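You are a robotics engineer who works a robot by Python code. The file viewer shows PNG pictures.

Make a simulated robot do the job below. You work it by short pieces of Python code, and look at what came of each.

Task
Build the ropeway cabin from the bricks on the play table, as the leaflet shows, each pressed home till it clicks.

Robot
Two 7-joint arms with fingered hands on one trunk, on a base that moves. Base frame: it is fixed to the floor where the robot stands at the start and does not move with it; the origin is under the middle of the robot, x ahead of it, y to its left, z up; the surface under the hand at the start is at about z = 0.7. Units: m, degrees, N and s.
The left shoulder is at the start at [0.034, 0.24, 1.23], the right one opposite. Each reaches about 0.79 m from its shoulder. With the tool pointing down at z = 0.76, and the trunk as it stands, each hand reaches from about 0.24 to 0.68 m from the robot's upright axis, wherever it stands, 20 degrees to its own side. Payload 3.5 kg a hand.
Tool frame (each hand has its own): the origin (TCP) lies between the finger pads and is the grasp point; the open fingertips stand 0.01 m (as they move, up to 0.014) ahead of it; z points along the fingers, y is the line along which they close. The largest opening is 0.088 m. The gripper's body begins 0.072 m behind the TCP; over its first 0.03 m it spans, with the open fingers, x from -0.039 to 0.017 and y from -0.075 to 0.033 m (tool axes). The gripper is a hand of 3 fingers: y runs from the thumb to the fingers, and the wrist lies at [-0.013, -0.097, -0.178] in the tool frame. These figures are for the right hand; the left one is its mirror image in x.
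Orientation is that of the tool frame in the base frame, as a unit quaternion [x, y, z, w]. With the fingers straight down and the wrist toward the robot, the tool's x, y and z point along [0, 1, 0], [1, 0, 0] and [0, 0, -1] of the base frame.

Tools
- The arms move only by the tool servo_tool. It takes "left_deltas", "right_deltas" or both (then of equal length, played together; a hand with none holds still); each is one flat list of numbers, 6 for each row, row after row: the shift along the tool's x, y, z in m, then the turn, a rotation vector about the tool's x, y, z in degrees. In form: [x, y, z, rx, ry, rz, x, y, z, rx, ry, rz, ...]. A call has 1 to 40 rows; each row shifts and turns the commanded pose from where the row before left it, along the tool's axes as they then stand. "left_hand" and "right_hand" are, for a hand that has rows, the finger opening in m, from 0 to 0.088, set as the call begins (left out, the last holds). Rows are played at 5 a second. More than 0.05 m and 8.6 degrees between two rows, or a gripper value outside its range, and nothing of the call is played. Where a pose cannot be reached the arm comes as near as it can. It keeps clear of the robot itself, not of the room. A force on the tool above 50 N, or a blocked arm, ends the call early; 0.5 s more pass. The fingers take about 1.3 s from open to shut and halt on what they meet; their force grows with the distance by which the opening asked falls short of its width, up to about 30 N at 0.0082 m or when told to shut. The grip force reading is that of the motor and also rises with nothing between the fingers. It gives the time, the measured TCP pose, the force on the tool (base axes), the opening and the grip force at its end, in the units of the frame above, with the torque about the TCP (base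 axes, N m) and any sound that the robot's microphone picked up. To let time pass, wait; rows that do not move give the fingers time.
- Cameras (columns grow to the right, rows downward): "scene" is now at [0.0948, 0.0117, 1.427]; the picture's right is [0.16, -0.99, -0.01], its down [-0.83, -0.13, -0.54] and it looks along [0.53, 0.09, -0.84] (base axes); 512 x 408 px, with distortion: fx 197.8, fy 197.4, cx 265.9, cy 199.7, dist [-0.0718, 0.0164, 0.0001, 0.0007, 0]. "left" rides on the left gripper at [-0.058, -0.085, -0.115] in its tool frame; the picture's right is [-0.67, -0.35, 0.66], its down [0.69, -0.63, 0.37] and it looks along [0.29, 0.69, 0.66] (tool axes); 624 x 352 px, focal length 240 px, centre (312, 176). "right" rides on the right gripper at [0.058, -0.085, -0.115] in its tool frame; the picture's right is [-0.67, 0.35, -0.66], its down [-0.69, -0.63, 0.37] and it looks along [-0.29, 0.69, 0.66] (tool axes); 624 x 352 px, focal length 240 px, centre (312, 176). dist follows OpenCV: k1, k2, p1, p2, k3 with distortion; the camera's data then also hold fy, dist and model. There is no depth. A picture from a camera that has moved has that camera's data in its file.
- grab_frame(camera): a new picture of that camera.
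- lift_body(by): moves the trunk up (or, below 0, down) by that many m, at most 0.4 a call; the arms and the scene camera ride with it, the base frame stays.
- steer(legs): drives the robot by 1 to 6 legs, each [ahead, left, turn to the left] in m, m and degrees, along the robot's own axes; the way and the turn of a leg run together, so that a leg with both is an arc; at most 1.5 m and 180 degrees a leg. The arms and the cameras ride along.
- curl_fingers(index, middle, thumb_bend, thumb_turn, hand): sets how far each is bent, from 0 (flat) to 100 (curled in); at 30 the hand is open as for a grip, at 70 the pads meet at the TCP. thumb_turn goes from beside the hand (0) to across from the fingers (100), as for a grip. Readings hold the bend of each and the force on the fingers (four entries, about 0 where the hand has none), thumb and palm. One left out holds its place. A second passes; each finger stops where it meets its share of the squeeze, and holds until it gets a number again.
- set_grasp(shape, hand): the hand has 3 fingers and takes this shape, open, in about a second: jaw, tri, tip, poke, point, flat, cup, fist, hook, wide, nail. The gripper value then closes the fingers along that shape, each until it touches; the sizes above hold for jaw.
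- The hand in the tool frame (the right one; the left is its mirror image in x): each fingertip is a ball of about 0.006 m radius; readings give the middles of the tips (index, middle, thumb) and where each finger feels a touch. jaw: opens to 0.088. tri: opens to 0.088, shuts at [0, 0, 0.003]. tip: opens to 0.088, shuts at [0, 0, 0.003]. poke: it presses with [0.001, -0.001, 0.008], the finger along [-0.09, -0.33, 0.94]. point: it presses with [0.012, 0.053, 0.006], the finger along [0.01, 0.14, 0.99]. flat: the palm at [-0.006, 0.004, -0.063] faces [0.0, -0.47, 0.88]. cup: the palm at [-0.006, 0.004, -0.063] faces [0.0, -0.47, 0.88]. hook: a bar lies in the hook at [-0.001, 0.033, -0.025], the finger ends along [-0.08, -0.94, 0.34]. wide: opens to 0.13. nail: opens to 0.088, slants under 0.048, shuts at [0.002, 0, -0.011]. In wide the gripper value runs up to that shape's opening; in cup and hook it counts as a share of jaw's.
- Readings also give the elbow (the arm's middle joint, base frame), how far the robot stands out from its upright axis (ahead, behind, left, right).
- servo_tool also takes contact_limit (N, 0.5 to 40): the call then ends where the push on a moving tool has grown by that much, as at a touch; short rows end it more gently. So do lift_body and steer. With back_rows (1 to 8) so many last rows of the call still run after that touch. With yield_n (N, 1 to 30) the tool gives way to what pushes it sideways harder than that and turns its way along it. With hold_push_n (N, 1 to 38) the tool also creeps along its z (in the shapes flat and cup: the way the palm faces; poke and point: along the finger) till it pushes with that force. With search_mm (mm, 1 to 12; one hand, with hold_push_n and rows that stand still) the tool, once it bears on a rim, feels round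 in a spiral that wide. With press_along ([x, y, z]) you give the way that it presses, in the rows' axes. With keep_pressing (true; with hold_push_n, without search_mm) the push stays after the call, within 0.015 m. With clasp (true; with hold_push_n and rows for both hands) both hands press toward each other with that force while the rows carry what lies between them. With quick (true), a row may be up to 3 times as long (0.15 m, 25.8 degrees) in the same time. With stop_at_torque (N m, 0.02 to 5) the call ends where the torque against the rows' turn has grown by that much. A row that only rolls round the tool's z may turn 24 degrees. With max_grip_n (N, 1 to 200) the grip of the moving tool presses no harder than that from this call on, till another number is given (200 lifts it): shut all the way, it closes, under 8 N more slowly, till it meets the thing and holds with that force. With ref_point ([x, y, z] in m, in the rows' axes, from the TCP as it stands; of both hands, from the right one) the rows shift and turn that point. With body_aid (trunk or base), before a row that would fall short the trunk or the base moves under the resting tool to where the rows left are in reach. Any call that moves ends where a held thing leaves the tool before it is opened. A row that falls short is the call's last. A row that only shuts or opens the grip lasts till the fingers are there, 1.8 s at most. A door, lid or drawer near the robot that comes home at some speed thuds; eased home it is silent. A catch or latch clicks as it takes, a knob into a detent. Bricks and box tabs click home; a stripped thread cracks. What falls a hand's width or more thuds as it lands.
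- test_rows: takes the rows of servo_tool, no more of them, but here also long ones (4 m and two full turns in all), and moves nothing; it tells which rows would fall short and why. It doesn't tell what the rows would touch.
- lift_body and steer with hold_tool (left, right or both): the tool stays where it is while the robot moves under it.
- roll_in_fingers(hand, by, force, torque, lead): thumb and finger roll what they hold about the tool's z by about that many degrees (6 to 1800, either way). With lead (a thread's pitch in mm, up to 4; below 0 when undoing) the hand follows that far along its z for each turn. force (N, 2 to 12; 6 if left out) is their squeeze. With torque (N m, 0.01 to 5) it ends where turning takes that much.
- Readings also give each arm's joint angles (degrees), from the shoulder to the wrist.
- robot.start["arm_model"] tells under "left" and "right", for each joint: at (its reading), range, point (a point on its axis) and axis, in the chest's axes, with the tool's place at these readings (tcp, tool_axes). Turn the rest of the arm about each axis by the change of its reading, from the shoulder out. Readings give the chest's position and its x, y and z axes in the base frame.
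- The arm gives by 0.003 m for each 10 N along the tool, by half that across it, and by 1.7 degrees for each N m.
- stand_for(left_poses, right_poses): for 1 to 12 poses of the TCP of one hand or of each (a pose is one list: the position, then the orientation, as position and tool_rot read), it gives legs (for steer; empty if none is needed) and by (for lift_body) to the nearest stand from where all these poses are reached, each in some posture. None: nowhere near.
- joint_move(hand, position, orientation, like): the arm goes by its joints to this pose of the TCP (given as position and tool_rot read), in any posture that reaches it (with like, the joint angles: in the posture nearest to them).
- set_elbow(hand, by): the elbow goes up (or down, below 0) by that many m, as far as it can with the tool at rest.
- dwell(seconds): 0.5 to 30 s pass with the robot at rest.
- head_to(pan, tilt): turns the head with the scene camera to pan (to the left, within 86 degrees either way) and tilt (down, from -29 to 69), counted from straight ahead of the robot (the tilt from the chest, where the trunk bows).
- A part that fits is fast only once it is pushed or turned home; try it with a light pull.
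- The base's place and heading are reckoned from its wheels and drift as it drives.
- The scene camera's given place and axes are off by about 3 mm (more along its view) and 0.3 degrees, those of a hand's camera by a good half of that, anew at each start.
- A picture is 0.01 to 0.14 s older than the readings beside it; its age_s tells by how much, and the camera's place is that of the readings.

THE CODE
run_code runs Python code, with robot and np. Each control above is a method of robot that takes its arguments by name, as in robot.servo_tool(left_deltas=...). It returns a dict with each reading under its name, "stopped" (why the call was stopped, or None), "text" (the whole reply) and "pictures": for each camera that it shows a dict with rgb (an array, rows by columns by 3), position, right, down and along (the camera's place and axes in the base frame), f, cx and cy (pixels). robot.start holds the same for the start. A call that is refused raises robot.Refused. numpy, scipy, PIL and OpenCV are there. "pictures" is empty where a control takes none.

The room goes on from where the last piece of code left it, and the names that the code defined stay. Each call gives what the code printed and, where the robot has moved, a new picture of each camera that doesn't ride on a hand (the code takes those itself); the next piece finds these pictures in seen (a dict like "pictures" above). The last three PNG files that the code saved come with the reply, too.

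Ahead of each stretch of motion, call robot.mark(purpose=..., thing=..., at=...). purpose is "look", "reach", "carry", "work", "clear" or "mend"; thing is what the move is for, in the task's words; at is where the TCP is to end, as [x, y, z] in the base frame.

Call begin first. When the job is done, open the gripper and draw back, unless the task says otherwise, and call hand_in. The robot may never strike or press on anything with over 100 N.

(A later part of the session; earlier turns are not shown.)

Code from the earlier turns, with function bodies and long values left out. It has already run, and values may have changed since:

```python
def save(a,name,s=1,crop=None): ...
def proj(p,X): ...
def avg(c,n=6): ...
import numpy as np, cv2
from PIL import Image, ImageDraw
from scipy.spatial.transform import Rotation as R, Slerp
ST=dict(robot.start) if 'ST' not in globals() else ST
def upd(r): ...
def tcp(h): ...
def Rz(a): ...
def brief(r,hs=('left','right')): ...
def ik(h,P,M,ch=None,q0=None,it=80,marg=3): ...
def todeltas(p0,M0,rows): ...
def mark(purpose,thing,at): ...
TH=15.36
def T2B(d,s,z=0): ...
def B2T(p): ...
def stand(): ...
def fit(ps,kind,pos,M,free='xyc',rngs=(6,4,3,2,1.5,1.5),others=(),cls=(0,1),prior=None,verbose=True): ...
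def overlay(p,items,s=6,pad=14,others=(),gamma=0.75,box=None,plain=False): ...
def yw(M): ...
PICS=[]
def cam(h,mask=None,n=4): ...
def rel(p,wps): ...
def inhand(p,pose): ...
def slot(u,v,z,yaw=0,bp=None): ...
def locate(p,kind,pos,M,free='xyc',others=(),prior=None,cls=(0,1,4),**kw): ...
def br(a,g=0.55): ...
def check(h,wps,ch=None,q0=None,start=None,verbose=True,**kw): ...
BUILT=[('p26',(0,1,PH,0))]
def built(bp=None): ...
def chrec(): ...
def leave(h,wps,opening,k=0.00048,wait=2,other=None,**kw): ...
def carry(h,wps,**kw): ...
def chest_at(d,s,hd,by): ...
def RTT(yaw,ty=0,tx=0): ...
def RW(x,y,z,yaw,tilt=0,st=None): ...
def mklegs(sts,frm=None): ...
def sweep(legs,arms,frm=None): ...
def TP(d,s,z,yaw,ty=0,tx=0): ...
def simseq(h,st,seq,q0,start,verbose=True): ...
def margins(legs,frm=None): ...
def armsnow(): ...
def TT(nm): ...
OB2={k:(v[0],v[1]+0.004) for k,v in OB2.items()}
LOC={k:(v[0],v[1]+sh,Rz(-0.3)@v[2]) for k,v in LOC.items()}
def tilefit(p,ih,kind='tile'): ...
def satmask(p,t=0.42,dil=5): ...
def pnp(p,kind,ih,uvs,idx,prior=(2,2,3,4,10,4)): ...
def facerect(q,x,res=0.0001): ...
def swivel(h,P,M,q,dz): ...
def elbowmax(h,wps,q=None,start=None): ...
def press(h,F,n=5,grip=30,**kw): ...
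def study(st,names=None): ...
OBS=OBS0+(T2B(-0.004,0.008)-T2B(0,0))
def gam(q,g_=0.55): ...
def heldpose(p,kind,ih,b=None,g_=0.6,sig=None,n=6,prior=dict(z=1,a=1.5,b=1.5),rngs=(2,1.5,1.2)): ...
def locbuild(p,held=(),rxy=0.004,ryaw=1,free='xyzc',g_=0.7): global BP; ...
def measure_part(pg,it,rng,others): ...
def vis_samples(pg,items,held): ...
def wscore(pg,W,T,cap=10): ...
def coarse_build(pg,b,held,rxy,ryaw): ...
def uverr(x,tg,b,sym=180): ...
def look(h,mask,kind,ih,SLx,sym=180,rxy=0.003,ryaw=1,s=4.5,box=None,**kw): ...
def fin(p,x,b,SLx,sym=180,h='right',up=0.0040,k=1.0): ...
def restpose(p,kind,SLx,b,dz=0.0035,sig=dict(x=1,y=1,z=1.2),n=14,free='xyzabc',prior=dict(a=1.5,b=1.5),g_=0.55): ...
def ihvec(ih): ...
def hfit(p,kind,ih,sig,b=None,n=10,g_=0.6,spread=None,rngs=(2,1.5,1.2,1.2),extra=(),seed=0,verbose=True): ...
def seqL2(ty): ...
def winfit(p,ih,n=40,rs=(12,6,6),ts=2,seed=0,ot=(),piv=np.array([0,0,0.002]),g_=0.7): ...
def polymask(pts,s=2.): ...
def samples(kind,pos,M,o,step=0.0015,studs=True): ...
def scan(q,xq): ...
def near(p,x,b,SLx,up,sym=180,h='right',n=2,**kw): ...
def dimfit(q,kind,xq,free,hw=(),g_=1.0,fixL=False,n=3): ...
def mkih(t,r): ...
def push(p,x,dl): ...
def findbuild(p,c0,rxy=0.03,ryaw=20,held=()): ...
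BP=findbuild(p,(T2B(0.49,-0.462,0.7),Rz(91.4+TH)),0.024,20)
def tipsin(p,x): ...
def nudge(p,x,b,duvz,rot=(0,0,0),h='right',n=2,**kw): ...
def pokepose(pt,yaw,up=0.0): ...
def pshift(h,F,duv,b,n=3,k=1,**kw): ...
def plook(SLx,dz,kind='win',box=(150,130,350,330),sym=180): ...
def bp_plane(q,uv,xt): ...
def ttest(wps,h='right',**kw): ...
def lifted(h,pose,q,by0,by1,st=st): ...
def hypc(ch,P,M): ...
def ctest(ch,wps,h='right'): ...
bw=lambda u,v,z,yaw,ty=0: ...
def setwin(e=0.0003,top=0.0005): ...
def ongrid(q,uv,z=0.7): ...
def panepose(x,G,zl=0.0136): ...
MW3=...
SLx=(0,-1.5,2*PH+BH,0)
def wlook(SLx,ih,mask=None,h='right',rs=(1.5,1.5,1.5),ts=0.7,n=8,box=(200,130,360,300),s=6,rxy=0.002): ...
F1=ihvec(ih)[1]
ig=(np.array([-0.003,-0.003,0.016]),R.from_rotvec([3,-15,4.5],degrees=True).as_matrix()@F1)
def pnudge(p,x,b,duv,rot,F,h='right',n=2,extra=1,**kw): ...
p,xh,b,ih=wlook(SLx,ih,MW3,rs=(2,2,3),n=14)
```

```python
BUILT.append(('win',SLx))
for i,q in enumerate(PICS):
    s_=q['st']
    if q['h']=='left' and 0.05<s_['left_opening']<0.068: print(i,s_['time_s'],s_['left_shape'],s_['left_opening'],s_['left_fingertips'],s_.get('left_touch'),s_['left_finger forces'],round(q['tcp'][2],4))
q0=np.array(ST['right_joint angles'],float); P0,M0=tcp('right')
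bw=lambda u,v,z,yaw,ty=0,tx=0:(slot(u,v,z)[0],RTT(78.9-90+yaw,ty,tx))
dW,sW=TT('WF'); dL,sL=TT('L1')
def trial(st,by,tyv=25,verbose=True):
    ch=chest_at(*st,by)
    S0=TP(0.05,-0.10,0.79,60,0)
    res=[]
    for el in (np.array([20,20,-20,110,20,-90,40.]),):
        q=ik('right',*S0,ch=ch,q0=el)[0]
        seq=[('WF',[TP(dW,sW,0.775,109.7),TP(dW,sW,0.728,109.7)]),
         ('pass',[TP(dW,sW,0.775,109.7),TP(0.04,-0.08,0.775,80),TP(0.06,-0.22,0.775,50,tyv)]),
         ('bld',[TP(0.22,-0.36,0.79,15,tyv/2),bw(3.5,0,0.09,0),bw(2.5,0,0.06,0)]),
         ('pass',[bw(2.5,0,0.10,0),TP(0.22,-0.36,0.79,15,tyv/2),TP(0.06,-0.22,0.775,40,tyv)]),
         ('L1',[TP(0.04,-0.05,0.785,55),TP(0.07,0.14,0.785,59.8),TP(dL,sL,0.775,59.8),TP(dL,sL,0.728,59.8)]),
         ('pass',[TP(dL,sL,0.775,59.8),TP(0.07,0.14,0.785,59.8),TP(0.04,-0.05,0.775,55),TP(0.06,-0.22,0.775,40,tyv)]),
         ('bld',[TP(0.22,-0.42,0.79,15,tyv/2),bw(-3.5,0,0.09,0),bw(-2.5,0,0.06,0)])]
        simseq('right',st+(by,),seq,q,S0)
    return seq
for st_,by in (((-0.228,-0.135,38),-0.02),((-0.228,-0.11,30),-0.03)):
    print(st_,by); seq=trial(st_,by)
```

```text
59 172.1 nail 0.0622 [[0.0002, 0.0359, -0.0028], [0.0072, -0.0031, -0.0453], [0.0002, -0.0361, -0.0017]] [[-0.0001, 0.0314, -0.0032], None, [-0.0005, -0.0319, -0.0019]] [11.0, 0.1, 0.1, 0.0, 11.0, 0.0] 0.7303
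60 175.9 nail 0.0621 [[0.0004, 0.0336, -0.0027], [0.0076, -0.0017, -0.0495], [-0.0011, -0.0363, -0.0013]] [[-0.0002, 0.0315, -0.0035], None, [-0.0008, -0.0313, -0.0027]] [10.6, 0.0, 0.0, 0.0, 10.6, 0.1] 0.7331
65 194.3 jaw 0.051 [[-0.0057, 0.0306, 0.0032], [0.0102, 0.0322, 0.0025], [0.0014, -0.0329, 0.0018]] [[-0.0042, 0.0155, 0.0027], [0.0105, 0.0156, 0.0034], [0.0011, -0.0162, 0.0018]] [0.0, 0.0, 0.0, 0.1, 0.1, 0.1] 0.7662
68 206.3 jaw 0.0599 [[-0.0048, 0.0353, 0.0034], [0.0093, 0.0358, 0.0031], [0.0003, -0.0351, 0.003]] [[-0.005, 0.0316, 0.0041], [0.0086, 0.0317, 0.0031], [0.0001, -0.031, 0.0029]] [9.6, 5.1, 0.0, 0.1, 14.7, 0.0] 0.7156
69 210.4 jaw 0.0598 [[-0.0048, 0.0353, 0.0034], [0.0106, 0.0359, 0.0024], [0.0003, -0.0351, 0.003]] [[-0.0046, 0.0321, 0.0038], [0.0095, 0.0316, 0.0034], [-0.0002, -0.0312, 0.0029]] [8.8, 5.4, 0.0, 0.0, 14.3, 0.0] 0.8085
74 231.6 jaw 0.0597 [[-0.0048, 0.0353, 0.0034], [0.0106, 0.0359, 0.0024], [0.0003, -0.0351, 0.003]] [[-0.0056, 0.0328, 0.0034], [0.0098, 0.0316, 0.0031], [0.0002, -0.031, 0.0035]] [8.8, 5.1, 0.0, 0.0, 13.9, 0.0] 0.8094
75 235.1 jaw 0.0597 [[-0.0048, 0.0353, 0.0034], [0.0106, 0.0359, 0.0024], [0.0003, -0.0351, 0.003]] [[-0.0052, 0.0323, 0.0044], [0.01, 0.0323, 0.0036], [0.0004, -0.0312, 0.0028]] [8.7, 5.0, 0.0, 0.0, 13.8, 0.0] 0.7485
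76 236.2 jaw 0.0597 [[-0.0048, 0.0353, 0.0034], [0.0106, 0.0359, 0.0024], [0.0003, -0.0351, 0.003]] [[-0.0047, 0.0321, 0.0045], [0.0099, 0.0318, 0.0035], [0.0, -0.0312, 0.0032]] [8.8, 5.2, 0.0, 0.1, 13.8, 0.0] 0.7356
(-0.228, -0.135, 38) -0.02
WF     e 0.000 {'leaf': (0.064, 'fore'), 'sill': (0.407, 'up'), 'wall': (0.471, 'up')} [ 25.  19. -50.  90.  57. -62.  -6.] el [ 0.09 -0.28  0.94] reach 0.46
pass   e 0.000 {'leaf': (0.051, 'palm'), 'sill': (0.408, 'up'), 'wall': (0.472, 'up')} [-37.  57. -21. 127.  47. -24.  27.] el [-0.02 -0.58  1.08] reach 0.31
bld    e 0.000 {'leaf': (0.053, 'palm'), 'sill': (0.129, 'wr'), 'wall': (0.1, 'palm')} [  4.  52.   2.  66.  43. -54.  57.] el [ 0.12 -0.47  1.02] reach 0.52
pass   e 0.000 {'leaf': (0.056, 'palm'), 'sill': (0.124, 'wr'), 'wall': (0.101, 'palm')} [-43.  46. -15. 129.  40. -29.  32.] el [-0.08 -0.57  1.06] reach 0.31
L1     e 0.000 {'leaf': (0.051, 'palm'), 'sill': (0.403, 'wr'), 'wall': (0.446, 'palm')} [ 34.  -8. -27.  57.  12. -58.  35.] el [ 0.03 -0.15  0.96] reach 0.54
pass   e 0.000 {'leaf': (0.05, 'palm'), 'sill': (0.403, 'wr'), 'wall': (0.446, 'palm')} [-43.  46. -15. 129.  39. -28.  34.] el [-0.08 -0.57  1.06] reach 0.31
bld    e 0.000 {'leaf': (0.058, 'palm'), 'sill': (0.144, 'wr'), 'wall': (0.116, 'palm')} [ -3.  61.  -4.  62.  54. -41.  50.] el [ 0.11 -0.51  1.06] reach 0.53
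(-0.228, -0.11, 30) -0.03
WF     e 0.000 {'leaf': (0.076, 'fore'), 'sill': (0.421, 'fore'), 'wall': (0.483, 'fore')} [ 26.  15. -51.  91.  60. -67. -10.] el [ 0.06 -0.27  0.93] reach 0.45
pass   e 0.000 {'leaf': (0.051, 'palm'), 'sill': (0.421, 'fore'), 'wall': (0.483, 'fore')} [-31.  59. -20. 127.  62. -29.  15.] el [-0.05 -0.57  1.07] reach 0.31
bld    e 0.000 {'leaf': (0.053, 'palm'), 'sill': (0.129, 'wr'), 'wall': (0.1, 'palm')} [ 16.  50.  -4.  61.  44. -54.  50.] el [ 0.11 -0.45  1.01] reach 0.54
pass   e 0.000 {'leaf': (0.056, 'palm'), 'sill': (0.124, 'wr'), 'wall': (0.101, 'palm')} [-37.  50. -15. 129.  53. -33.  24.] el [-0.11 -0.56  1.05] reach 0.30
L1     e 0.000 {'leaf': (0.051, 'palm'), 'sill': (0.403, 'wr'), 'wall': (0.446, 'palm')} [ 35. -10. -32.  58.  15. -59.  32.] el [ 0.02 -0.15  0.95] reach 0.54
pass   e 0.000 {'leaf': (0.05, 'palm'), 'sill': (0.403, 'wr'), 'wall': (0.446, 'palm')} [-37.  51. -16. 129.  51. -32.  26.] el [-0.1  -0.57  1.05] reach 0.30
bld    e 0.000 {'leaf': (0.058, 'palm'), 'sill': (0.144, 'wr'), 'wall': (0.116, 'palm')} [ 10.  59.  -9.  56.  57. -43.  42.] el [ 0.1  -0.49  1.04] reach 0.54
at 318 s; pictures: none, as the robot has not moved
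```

```python
SA=(-0.228,-0.135,38); ch=chest_at(*SA,-0.02)
S1_=TP(0.24,-0.36,0.80,15,12)
print(ctest(ch,[S1_,TP(0.06,-0.22,0.775,45,25),TP(0.04,-0.08,0.78,80),TP(dW,sW,0.775,109.7),TP(dW,sW,0.728,109.7)]))
print(ctest(ch,[S1_,TP(0.06,-0.22,0.775,40,25),TP(0.04,-0.05,0.785,55),TP(0.07,0.14,0.785,59.8),TP(dL,sL,0.775,59.8),TP(dL,sL,0.728,59.8)]))
print(ctest(ch,[S1_,bw(-3.5,0,0.09,0),bw(-2.5,0,0.052,0),bw(-2.5,0,0.1,0),bw(2.5,0,0.1,0),bw(2.5,0,0.052,0)]))
legs=mklegs([SA]); print(legs); margins(legs)
print({k:np.array([B2T(np.r_[v[:2],0]) for v in X])[:,:2].round(2).tolist()[:8] if len(X)<9 else (np.array([B2T(np.r_[v[:2],0]) for v in X])[:,:2].min(0).round(2),np.array([B2T(np.r_[v[:2],0]) for v in X])[:,:2].max(0).round(2)) for k,X in OB2.items()})
print(B2T(tcp('left')[0]),B2T(RW(0.31,0.56,0.8,0,st=SA)[0]))
save(br(avg('scene')['rgb'],0.7),'a.png',2.5); save(br(cam('left',None,3)['rgb'],0.7),'b.png',2)
```

```text
(20, 'every row is in reach')
(22, 'every row is in reach')
(16, 'every row is in reach')
[[0.10343191882257517, 0.14187683186447475, 4.060000000000002]]
seat (0.618, [-0.23, -0.14, 38.0])
cleg (0.657, [-0.23, -0.14, 38.0])
tleg (0.352, [-0.23, -0.14, 38.0])
tleg2 (0.314, [-0.23, -0.14, 38.0])
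tleg3 (0.378, [-0.23, -0.14, 38.0])
str1 (0.455, [-0.23, -0.14, 38.0])
str2 (0.572, [-0.23, -0.14, 38.0])
tlegR (0.35, [-0.23, -0.3, 34.08])
tlegR2 (0.387, [-0.23, -0.3, 34.08])
Traceback (most recent call last):
  File "code247", line 8, in <module>
    print({k:np.array([B2T(np.r_[v[:2],0]) for v in X])[:,:2].round(2).tolist()[:8] if len(X)<9 else (np.array([B2T(np.r_[v[:2],0]) for v in X])[:,:2].min(0).round(2),np.array([B2T(np.r_[v[:2],0]) for v in X])[:,:2].max(0).round(2)) for k,X in OB2.items()})
                                 ~^^^^
IndexError: invalid index to scalar variable.
at 318 s; pictures: scene
```

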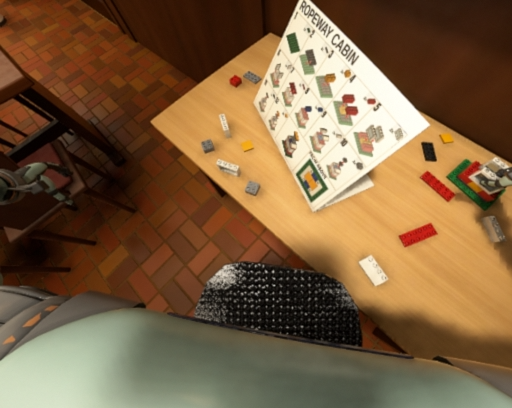

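```python
print({k:B2T(np.r_[np.array(X)[:2],0])[:2].round(2).tolist() for k,X in OB2.items()})
print(B2T(tcp('left')[0]),B2T(RW(0.31,0.56,0.8,0,st=SA)[0]))
save(br(avg('scene')['rgb'],0.7),'a.png',2.5); save(br(cam('left',None,3)['rgb'],0.7),'b.png',2)
print(sorted({round(float(v),2) for v in np.array([B2T(q['tcp'])[1] for q in PICS if q['h']=='left'])}))
print([(i,B2T(q['tcp']).round(2).tolist()) for i,q in enumerate(PICS) if q['h']=='left' and B2T(q['tcp'])[0]<0])
```

```text
{'seat': [-0.49, 0.8], 'cleg': [-0.51, 0.84], 'tleg': [-0.14, 0.41], 'tleg2': [-0.15, 0.36], 'tleg3': [-0.1, 0.39], 'str1': [0.01, 0.36], 'str2': [0.15, 0.32], 'tlegR': [-0.46, -0.77], 'tlegR2': [-0.47, -0.81]}
[-0.2826082   0.32523483  0.8       ] [-0.32848709  0.49714108  0.8       ]
0.7913730596405228
[-0.59, -0.44, -0.43, -0.04, 0.1, 0.11, 0.12, 0.19, 0.21, 0.22, 0.27, 0.29, 0.31, 0.32, 0.33, 0.35, 0.67]
[(38, [-0.16, 0.29, 1.05]), (40, [-0.02, -0.04, 0.81]), (115, [-0.28, 0.33, 0.8])]
at 318 s; pictures: a.png, b.png
```

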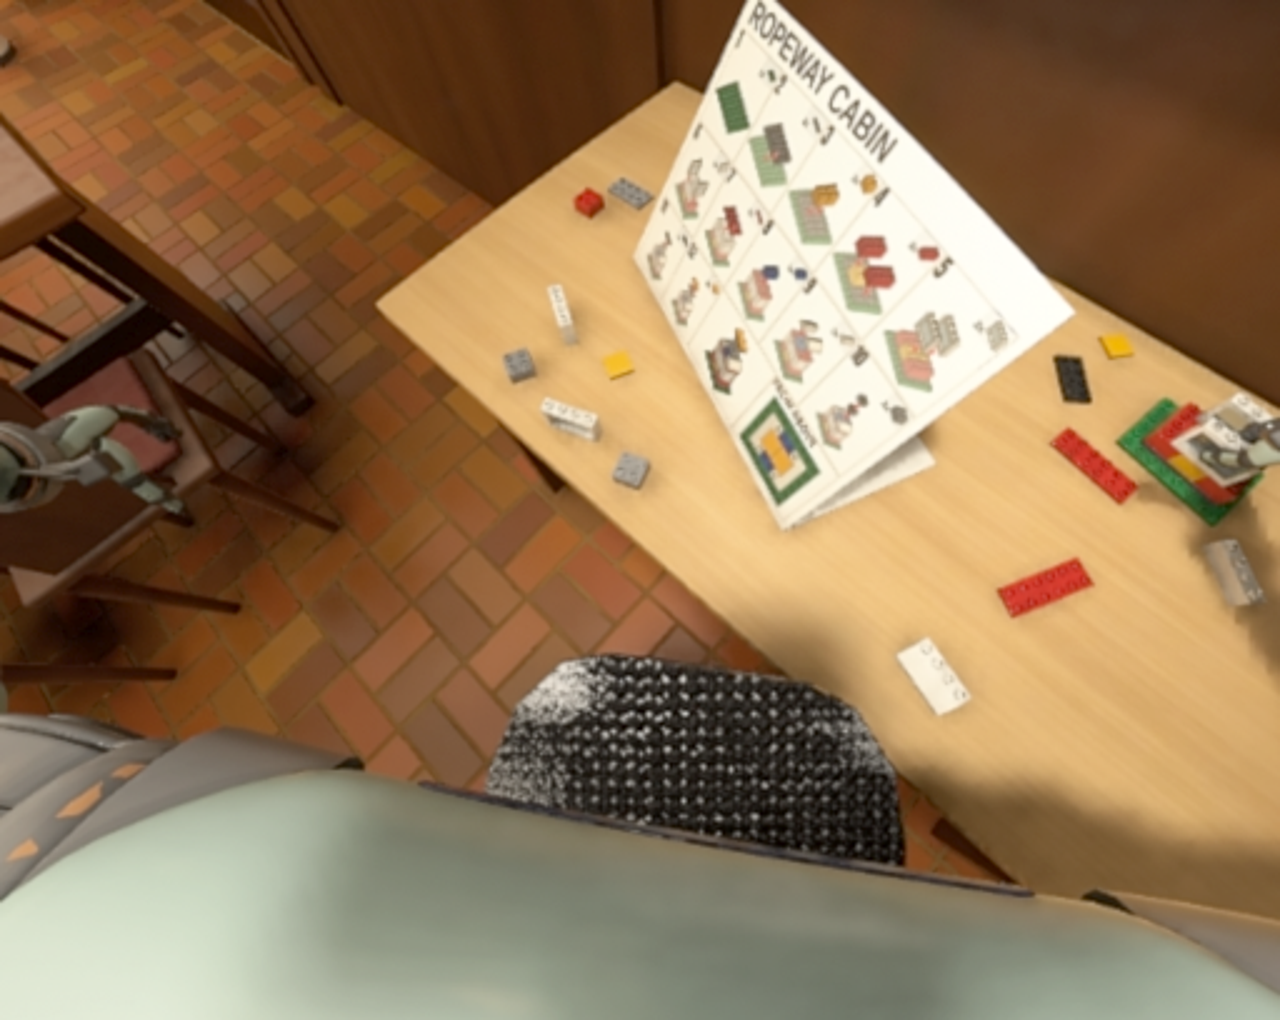

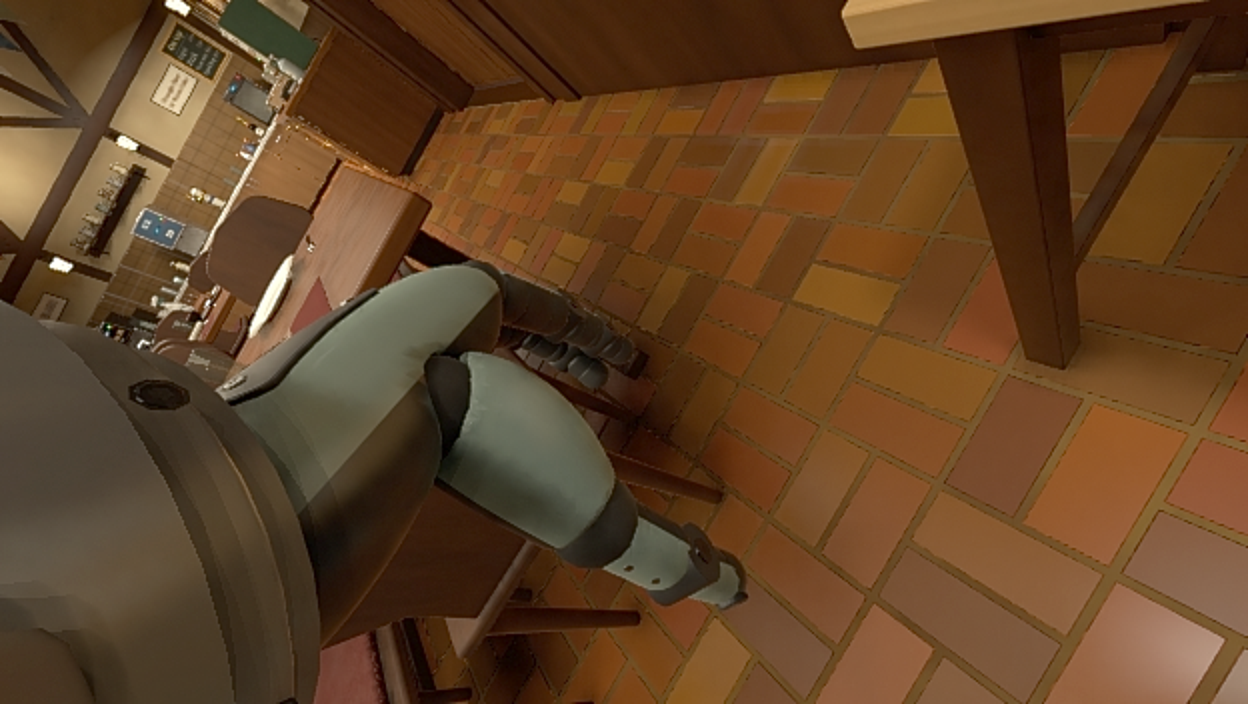

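```python
P0,M0=tcp('right'); vv=-BP[1][:,1]
W1=TP(0.38,-0.55,0.81,3,10)
mark('clear','window',W1[0])
wps=[(P0+[0,0,0.002]-0.001*vv,M0),(P0+[0,0,0.045]-0.001*vv,M0),W1]
print(check('right',wps))
r=leave('right',wps,0.025,wait=4,vmax=0.025,amax=0.01,blend=0.004)
p=cam('right',None,4); b=locbuild(p,[],0.003,1,free='xyzabc'); save(overlay(p,[('base',*b)]+built(b),5),'a.png')
mark('reach','window',T2B(dW,sW,0.728))
r=upd(robot.lift_body(by=0.16,hold_tool='both')); brief(r); chrec()
legs=mklegs([SA]); sweep(legs,armsnow())
```

```text
check right ikerr 0.0002 {'leaf': (0.194, 'cam'), 'table': (0.112, 'wr'), 'sill': (0.163, 'wr'), 'wall': (0.136, 'palm')} q [-43.  72.  47. 119.  80. -57.  62.] elbow [ 0.047 -0.754  1.021]
(array([-43.06665259,  72.43179745,  47.01292058, 118.89774556,
        79.99898082, -56.71651191,  62.45360498]), np.float64(0.00024144907758143428), {'leaf': (0.194, 'cam'), 'table': (0.112, 'wr'), 'sill': (0.163, 'wr'), 'wall': (0.136, 'palm')})
t 321.6 stopped None {"right joints allow a turn about the tool's z of": [80.0, -110.0], 'stops so far': 2}
  right [ 0.7957 -0.3536  0.8093] yaw 18.0 z [-0.066  0.166 -0.984] F [0.6, -0.3, -0.7] M [0.03, 0.03, 0.0] op 0.0258 g 0.1 ff [0.0, 0.0, 0.0, 0.0, 0.0, 0.0]
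   err mm [-0.9 -2.  -0.7] n 14 [-40.6, 69.6, 48.1, 119.7, 82.2, -61.4, 61.7]
coarse build 0.51 [ 0.003 -0.001  1.   ]
build [ 0.4764 -0.4483  0.6994] yaw 82.01 n 1519 med 0.51
t 324.6 stopped None {'stops so far': 2}
  left [-0.0718  0.3157  0.7996] yaw 84.2 z [-0.006 -0.002 -1.   ] F [-0.2, 0.1, 0.0] M [0.03, 0.01, -0.03] op 0.0764 g 0.0 ff [0.0, 0.1, 0.0, 0.1, 0.0, 0.1]
  right [ 0.7955 -0.3525  0.8098] yaw 18.5 z [-0.067  0.163 -0.984] F [-0.1, 0.1, -0.3] M [0.06, 0.0, -0.03] op 0.0258 g 0.0 ff [0.0, 0.1, 0.0, 0.0, 0.1, 0.0]
('left', 'leaf') (0.503, 'cam', (-0.23, -0.3, 34.28))
('left', 'table') (0.306, 'cam', (-0.23, -0.3, 34.28))
('left', 'sill') (0.788, 'cam', (-0.23, -0.3, 34.28))
('left', 'wall') (0.852, 'cam', (-0.23, -0.3, 34.28))
('right', 'leaf') (0.073, 'cam', (-0.23, -0.14, 38.0))
('right', 'table') (0.171, 'wr', (-0.23, -0.3, 34.28))
('right', 'sill') (0.177, 'wr', (-0.23, -0.14, 38.0))
('right', 'wall') (0.186, 'palm', (-0.23, -0.14, 38.0))
at 325 s; pictures: scene, a.png
```

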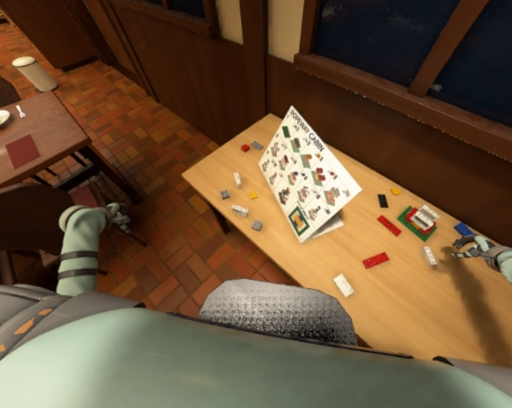

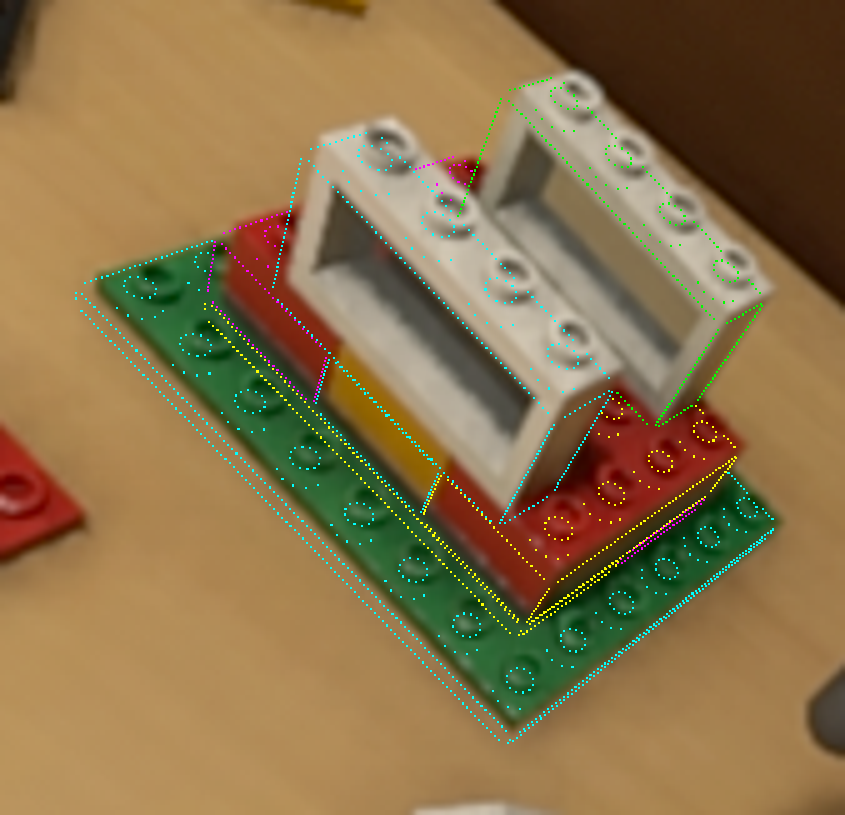

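```python
BP=findbuild(p,(T2B(0.474,-0.448,0.7),Rz(78.9+TH)),0.010,4); b=locbuild(p,[],0.002,1,free='xyzabc')
r=upd(robot.steer(legs=legs)); brief(r); chrec(); print(stand(),r['stopped'])
r=upd(robot.set_grasp(shape='tip',hand='right')); print(ST['right_fingertips'],ST['right_opening'])
p=cam('right',None,4); save(br(p['rgb'],0.7),'b.png',2)
sc=avg('scene'); save(br(sc['rgb'],0.8),'a.png',2.5)
uv=proj(sc,OBS[::7]); im=Image.open('a.png'); from PIL import ImageDraw; d_=ImageDraw.Draw(im)
for u,v in uv: d_.point(((u+0.5)*2.5,(v+0.5)*2.5),fill=(0,255,255))
for k in ('WF','L1','gF','gL','tL','S1','S2','P1','K','tR','blue'):
    u,v=proj(sc,np.array([LOC[k][1]]))[0]; d_.ellipse([(u+.5)*2.5-2,(v+.5)*2.5-2,(u+.5)*2.5+2,(v+.5)*2.5+2],fill=(255,0,255))
im.save('a.png')
```

```text
[[0.628 0.006 0.002 2.   ]
 [0.625 0.006 0.    2.   ]
 [0.604 0.004 0.    2.   ]
 [0.598 0.006 0.    0.   ]]
coarse build 0.66 [-0.001 -0.001  0.   ]
build [ 0.4796 -0.4489  0.6999] yaw 80.72 n 1505 med 0.35
t 328.4 stopped stopped in leg 1: the robot was blocked (the scanner: something stands in the base's way); the commanded pose is now the measured one {'the trunk leant on something, up to 9 N': '', 'stops so far': 3, 'stopped in leg 1': "the robot was blocked (the scanner: something stands in the base's way); the commanded pose is now the measured one"}
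  left [-0.0972  0.3626  0.8001] yaw 85.4 z [-0.004 -0.004 -1.   ] F [0.5, 0.8, -0.3] M [-0.01, -0.01, 0.02] op 0.0764 g 0.1 ff [0.0, 0.0, 0.0, 0.0, 0.1, 0.0]
  right [ 0.7844 -0.2884  0.8101] yaw 19.8 z [-0.07   0.164 -0.984] F [-0.2, 0.0, -0.4] M [-0.01, 0.0, -0.01] op 0.0258 g 0.0 ff [0.0, 0.1, 0.0, 0.0, 0.0, 0.0]
[-0.227 -0.261 35.14 ] stopped in leg 1: the robot was blocked (the scanner: something stands in the base's way); the commanded pose is now the measured one
[[0.0006, 0.0487, 0.0018], [-0.0071, -0.0024, -0.0371], [-0.001, -0.049, 0.0017]] 0.0777
0.7960931117238562
at 330 s; pictures: scene, b.png, a.png
```

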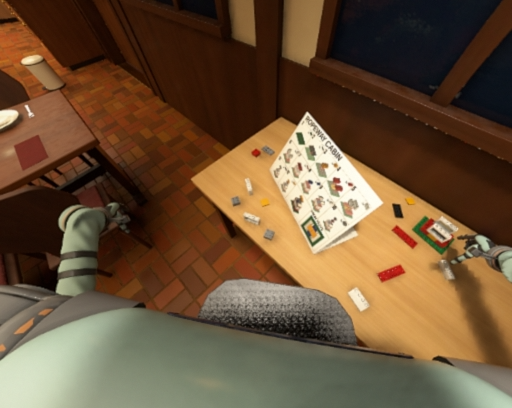

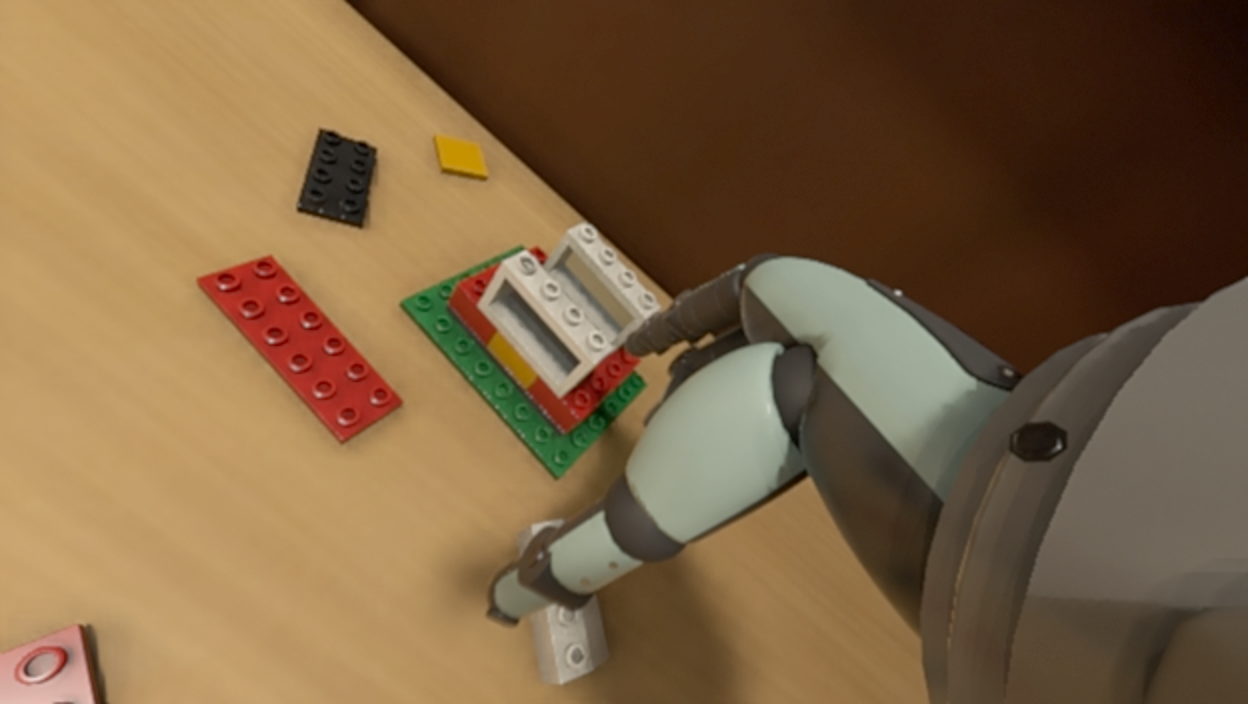

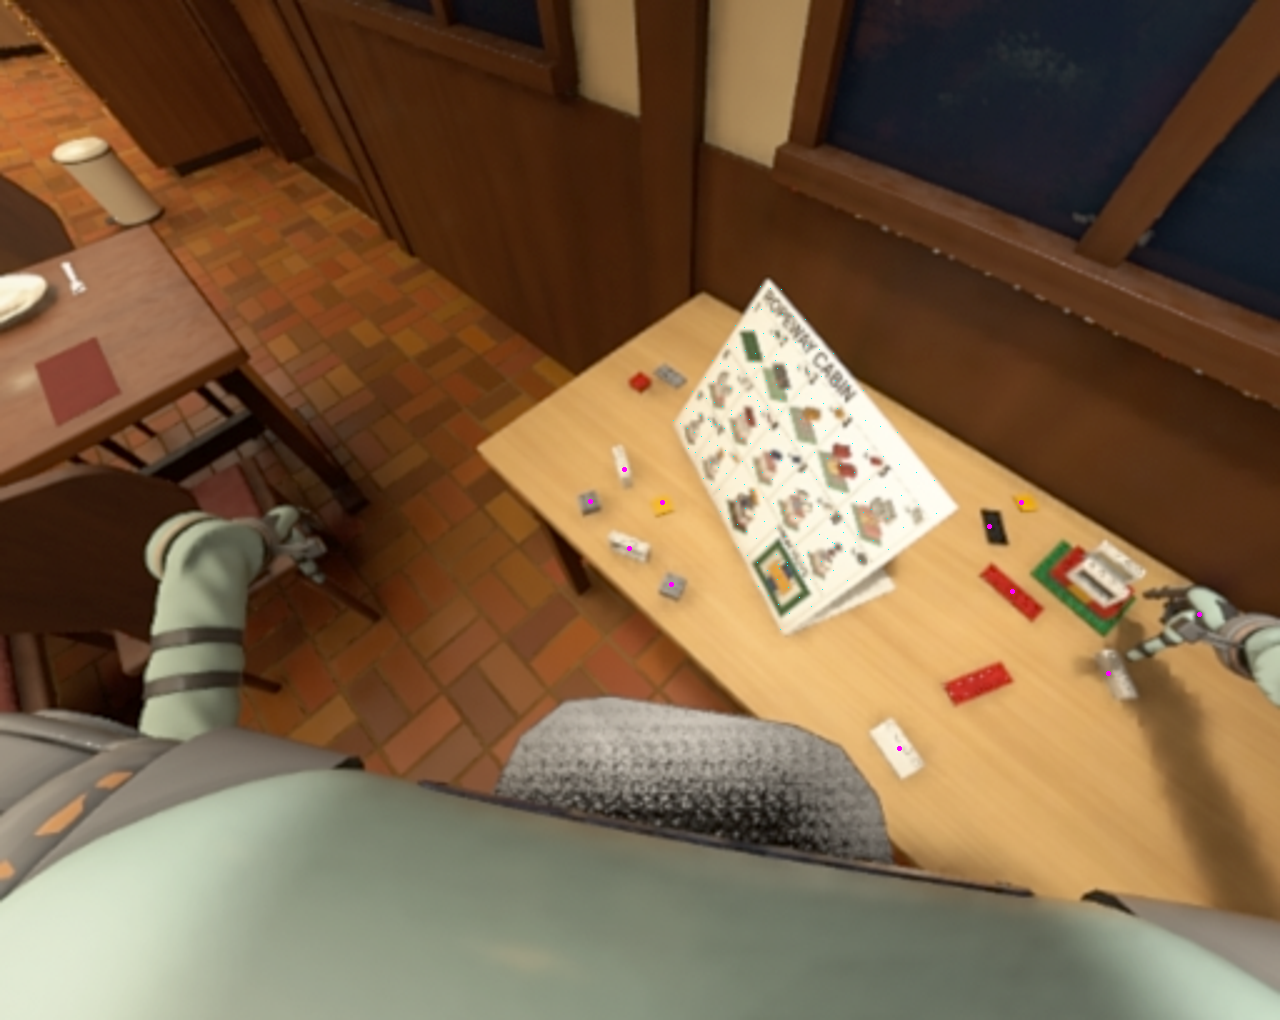

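```python
print(ST['text'][-900:])
print([ongrid(sc,np.array(u)/2.5-0.5).round(3) for u in [(480,452),(600,560),(750,712),(905,860)]])
BPo=BP; BP=findbuild(p,BP,0.010,2); b=locbuild(p,[],0.002,1,free='xyzabc')
bw=lambda u,v,z,yaw,ty=0,tx=0:(slot(u,v,z)[0],RTT(yw(BP[1])-TH-90+yaw,ty,tx))
for st_,by in (((-0.255,-0.125,38),-0.02),((-0.255,-0.11,42),-0.02),((-0.255,-0.11,42),-0.04)):
    print(st_,by); seq=trial(st_,by)
```

```text
]
left_elbow: [-0.1855, -0.0086, 0.9515]
right_position: [0.7844, -0.2885, 0.8102]
right_tool_rot: [0.573, 0.814, 0.047, -0.076]
right_ft_force: [0.3, -0.1, 0.2]
right_moment: [-0.01, 0.04, -0.02]
right_opening: 0.0777
right_gripper_force: 0.0
right_shape: tip
right_bend: [31.0, 91.0, 34.0, 98.0]
right_finger forces: [0.0, 0.0, 0.0, 0.0, 0.0, 0.1]
right_fingertips: [[0.0006, 0.0487, 0.0018], [-0.0071, -0.0024, -0.0371], [-0.001, -0.049, 0.0017]]
right_joint angles: [-15.1, 61.0, 2.8, 96.6, 57.4, -48.4, 55.8]
right_elbow: [0.5154, -0.5591, 1.0631]
the trunk leant on something, up to 6 N
trunk travel left (down, up): [-0.283, 0.172]
robot x, y, heading: [0.135, -0.2335, 50.5]
stands out: [0.42, 0.26, 0.604, 0.59]
chest position: [0.1283, -0.2352, 1.2073]
chest axes: [[0.6317, 0.7711, -0.0795], [-0.7736, 0.6337, -0.0004], [0.0501, 0.0618, 0.9968]]
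head pan, tilt: [9.0, 54.0]
stops so far: 3
[array([-0.007,  0.426,  0.7  ]), array([0.002, 0.115, 0.7  ]), array([-0.007, -0.19 ,  0.7  ]), array([-0.006, -0.417,  0.7  ])]
[[ 0.616  0.     0.002  0.   ]
 [ 0.575  0.002  0.002  0.   ]
 [ 0.567  0.     0.002  2.   ]
 [ 0.552  0.     0.002 -2.   ]]
coarse build 0.62 [0. 0. 0.]
build [ 0.479  -0.4476  0.7012] yaw 80.63 n 1374 med 0.38
(-0.255, -0.125, 38) -0.02
WF     e 0.000 {'leaf': (0.075, 'fore'), 'sill': (0.421, 'fore'), 'wall': (0.483, 'fore')} [ 25.  21. -48.  89.  61. -62. -10.] el [ 0.07 -0.27  0.95] reach 0.46
pass   e 0.000 {'leaf': (0.051, 'palm'), 'sill': (0.421, 'fore'), 'wall': (0.483, 'fore')} [-35.  60. -18. 124.  58. -22.  19.] el [-0.03 -0.57  1.09] reach 0.33
bld    e 0.000 {'leaf': (0.052, 'palm'), 'sill': (0.125, 'wr'), 'wall': (0.096, 'palm')} [ 12.  53.  -1.  53.  48. -47.  45.] el [ 0.12 -0.44  1.03] reach 0.55
pass   e 0.000 {'leaf': (0.056, 'palm'), 'sill': (0.121, 'wr'), 'wall': (0.097, 'palm')} [-41.  48. -12. 126.  49. -28.  27.] el [-0.09 -0.56  1.07] reach 0.32
L1     e 0.000 {'leaf': (0.051, 'palm'), 'sill': (0.403, 'wr'), 'wall': (0.446, 'palm')} [ 35.  -4. -28.  57.  16. -57.  33.] el [ 0.02 -0.14  0.96] reach 0.54
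pass   e 0.000 {'leaf': (0.05, 'palm'), 'sill': (0.403, 'wr'), 'wall': (0.446, 'palm')} [-41.  50. -13. 126.  47. -27.  29.] el [-0.09 -0.57  1.07] reach 0.32
bld    e 0.000 {'leaf': (0.058, 'palm'), 'sill': (0.139, 'wr'), 'wall': (0.11, 'palm')} [  7.  62. -10.  46.  67. -35.  33.] el [ 0.12 -0.47  1.06] reach 0.56
(-0.255, -0.11, 42) -0.02
WF     e 0.000 {'leaf': (0.066, 'fore'), 'sill': (0.405, 'up'), 'wall': (0.47, 'up')} [ 21.  27. -47.  96.  60. -60.  -6.] el [ 0.09 -0.27  0.95] reach 0.44
pass   e 0.000 {'leaf': (0.051, 'palm'), 'sill': (0.405, 'up'), 'wall': (0.471, 'up')} [-43.  65. -18. 124.  51. -11.  22.] el [-0.   -0.55  1.12] reach 0.33
bld    e 0.000 {'leaf': (0.052, 'palm'), 'sill': (0.125, 'wr'), 'wall': (0.096, 'palm')} [  4.  57.   1.  54.  53. -44.  45.] el [ 0.12 -0.43  1.04] reach 0.55
pass   e 0.000 {'leaf': (0.056, 'palm'), 'sill': (0.121, 'wr'), 'wall': (0.097, 'palm')} [-48.  51. -10. 126.  47. -19.  27.] el [-0.07 -0.55  1.1 ] reach 0.32
L1     e 0.000 {'leaf': (0.051, 'palm'), 'sill': (0.403, 'wr'), 'wall': (0.446, 'palm')} [ 28.  -1. -24.  68.  16. -61.  32.] el [ 0.02 -0.15  0.94] reach 0.52
pass   e 0.000 {'leaf': (0.05, 'palm'), 'sill': (0.403, 'wr'), 'wall': (0.446, 'palm')} [-48.  51. -10. 126.  46. -19.  28.] el [-0.07 -0.55  1.1 ] reach 0.32
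bld    e 0.000 {'leaf': (0.058, 'palm'), 'sill': (0.139, 'wr'), 'wall': (0.11, 'palm')} [  0.  67. -15.  45.  78. -28.  29.] el [ 0.13 -0.46  1.08] reach 0.56
(-0.255, -0.11, 42) -0.04
WF     e 0.000 {'leaf': (0.06, 'fore'), 'sill': (0.412, 'up'), 'wall': (0.474, 'up')} [ 19.  27. -44. 101.  60. -66.  -4.] el [ 0.09 -0.28  0.92] reach 0.42
pass   e 0.000 {'leaf': (0.051, 'palm'), 'sill': (0.413, 'up'), 'wall': (0.474, 'up')} [-47.  64. -12. 128.  57. -14.  18.] el [-0.01 -0.56  1.12] reach 0.31
bld    e 0.000 {'leaf': (0.052, 'palm'), 'sill': (0.125, 'wr'), 'wall': (0.096, 'palm')} [  0.  59.   4.  60.  54. -48.  48.] el [ 0.12 -0.44  1.03] reach 0.54
pass   e 0.000 {'leaf': (0.056, 'palm'), 'sill': (0.121, 'wr'), 'wall': (0.097, 'palm')} [-52.  50.  -6. 130.  51. -21.  24.] el [-0.08 -0.55  1.09] reach 0.30
L1     e 0.000 {'leaf': (0.051, 'palm'), 'sill': (0.403, 'wr'), 'wall': (0.446, 'palm')} [ 27.  -2. -22.  75.  17. -68.  33.] el [ 0.01 -0.15  0.92] reach 0.50
pass   e 0.000 {'leaf': (0.05, 'palm'), 'sill': (0.403, 'wr'), 'wall': (0.446, 'palm')} [-52.  51.  -6. 130.  49. -21.  26.] el [-0.08 -0.55  1.09] reach 0.30
bld    e 0.000 {'leaf': (0.058, 'palm'), 'sill': (0.139, 'wr'), 'wall': (0.11, 'palm')} [ -5.  69. -10.  52.  76. -31.  34.] el [ 0.12 -0.47  1.07] reach 0.55
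at 330 s; pictures: none, as the robot has not moved
```

```python
SA=(-0.253,-0.14,39)
legs=mklegs([(-0.250,-0.240,35.8),SA]); print(legs); sweep(legs,armsnow())
mark('mend','table edge',tcp('right')[0])
r=upd(robot.steer(legs=legs)); brief(r); chrec(); print(stand(),r['stopped']); print([l for l in r['text'].split('\n') if 'lean' in l or 'heard' in l])
sc=avg('scene'); save(br(sc['rgb'],0.8),'a.png',2.5)
def drawloc(sc,name='a.png',ks=None):
    im=Image.open(name); d_=ImageDraw.Draw(im)
    for u,v in proj(sc,OBS[::7]): d_.point(((u+0.5)*2.5,(v+0.5)*2.5),fill=(0,255,255))
    for k in ks or ('WF','L1','gF','gL','tL','S1','S2','P1','K','tR','blue'):
        u,v=proj(sc,np.array([LOC[k][1]]))[0]; d_.ellipse([(u+.5)*2.5-2,(v+.5)*2.5-2,(u+.5)*2.5+2,(v+.5)*2.5+2],fill=(255,0,255))
    im.save(name)
drawloc(sc)
```

```text
[[-0.006859928792655062, 0.03057329498957055, 0.6599999999999966], [0.05836192512016106, 0.08127415237048749, 3.200000000000003]]
('left', 'leaf') (0.527, 'cam', (-0.23, -0.26, 35.2))
('left', 'table') (0.313, 'cam', (-0.23, -0.26, 35.2))
('left', 'sill') (0.798, 'cam', (-0.23, -0.26, 35.2))
('left', 'wall') (0.862, 'cam', (-0.23, -0.26, 35.2))
('right', 'leaf') (0.057, 'cam', (-0.25, -0.14, 39.0))
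('right', 'table') (0.172, 'wr', (-0.23, -0.26, 35.2))
('right', 'sill') (0.189, 'wr', (-0.23, -0.26, 35.2))
('right', 'wall') (0.197, 'palm', (-0.23, -0.26, 35.2))
t 331.8 stopped None {'the trunk leant on something, up to 6 N': '', 'stops so far': 3}
  left [-0.1937  0.4576  0.801 ] yaw 89.3 z [-0.006 -0.004 -1.   ] F [-0.1, 0.1, -0.2] M [-0.03, 0.01, -0.02] op 0.0764 g 0.2 ff [0.0, 0.0, 0.1, 0.0, 0.0, 0.1]
  right [ 0.7301 -0.1337  0.8093] yaw 23.6 z [-0.08   0.155 -0.985] F [0.4, 0.8, 0.5] M [0.01, -0.03, 0.0] op 0.0824 g 0.0 ff [0.0, 0.0, 0.1, 0.1, 0.1, 0.0]
[-0.254 -0.137 38.94 ] None
['the trunk leant on something, up to 6 N']
0.7940937117034313
at 332 s; pictures: scene, a.png
```

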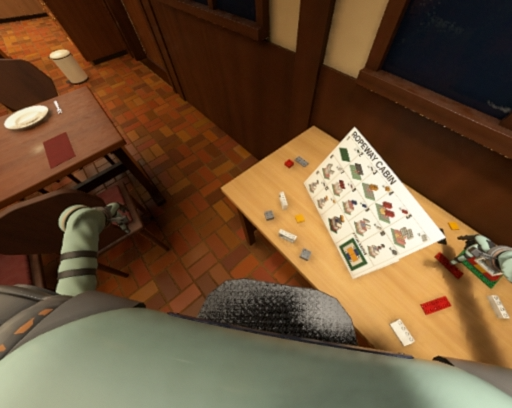

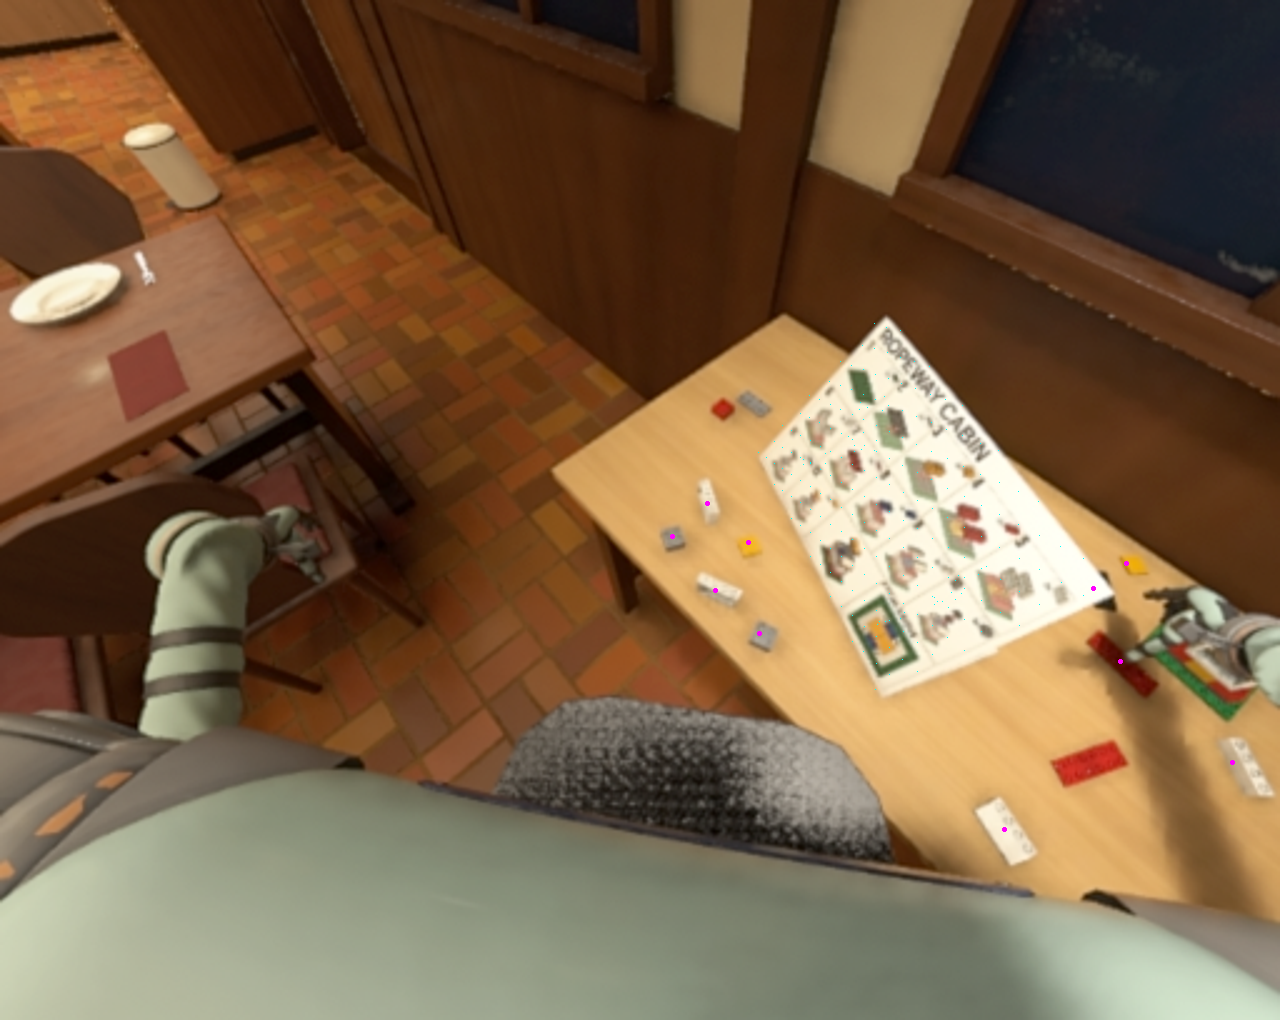

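```python
mark('reach','window',T2B(dW,sW,0.726))
wps=[TP(0.22,-0.35,0.79,22,16),TP(0.06,-0.22,0.778,48,25),TP(0.04,-0.08,0.78,82,10),TP(dW,sW-0.005,0.772,109.7)]
r=carry('right',wps,vmax=0.04,amax=0.02,wmax=8)
print([l for l in r['text'].split('\n') if 'lean' in l or 'heard' in l],ST['right_elbow'],B2T(ST['right_elbow']))
p=cam('right',None,6); save(br(p['rgb'],0.7),'b.png',2)
x=locate(p,'win',*LOC['WF'][1:],rxy=0.012)
x=fit(gam(p,1.25),'win',*x,free='xyc',rngs=(1.5,1.2),cls=(0,1,4))
xz=fit(gam(p,1.25),'win',*x,free='xyzc',rngs=(1.5,1.2),cls=(0,1,4)); print(B2T(x[0]),B2T(xz[0]),yw(x[1])-TH)
save(overlay(p,[('win',*x)],5,pad=30),'a.png')
```

```text
check right ikerr 0.0002 {'leaf': (0.051, 'palm'), 'table': (0.129, 'wr'), 'sill': (0.204, 'wr'), 'wall': (0.216, 'palm')} q [ 30.  28. -52.  99.  63. -65.   3.] elbow [ 0.112 -0.281  0.966]
t 336.2 stopped None {"right joints allow a turn about the tool's z of": [80.0, -240.0], 'stops so far': 3}
  right [0.3065 0.1804 0.7756] yaw 124.9 z [ 0.  0. -1.] F [-0.1, -0.1, 0.3] M [-0.01, -0.01, 0.01] op 0.0824 g 0.1 ff [0.0, 0.0, 0.1, 0.0, 0.0, 0.0]
   err mm [0.6 1.1 3.6] deg [ 0.    0.   -0.15] q [30.5, 28.0, -51.9, 100.0, 63.6, -65.8, 3.9] n 20
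[] [0.4697, -0.1634, 0.9675] [ 0.1146407  -0.28197898  0.9675    ]
coarse win score 0.71 shift [-5. -3.] yaw 0.0
win pos [0.2992 0.1803 0.7   ] yaw 125.60 up [0. 0.] moved [-0.3 -0.8  0. ] n 261 med 0.07 in 1.00
win pos [0.2992 0.1803 0.7   ] yaw 125.60 up [0. 0.] moved [-0. -0.  0.] n 261 med 0.07 in 1.00
win pos [0.2992 0.1798 0.701 ] yaw 125.61 up [0. 0.] moved [-0.1 -0.5  1. ] n 261 med 0.07 in 1.00
[0.0412997  0.09460742 0.7       ] [0.04109481 0.09410003 0.70099287] 110.244319918869
at 336 s; pictures: scene, b.png, a.png
```

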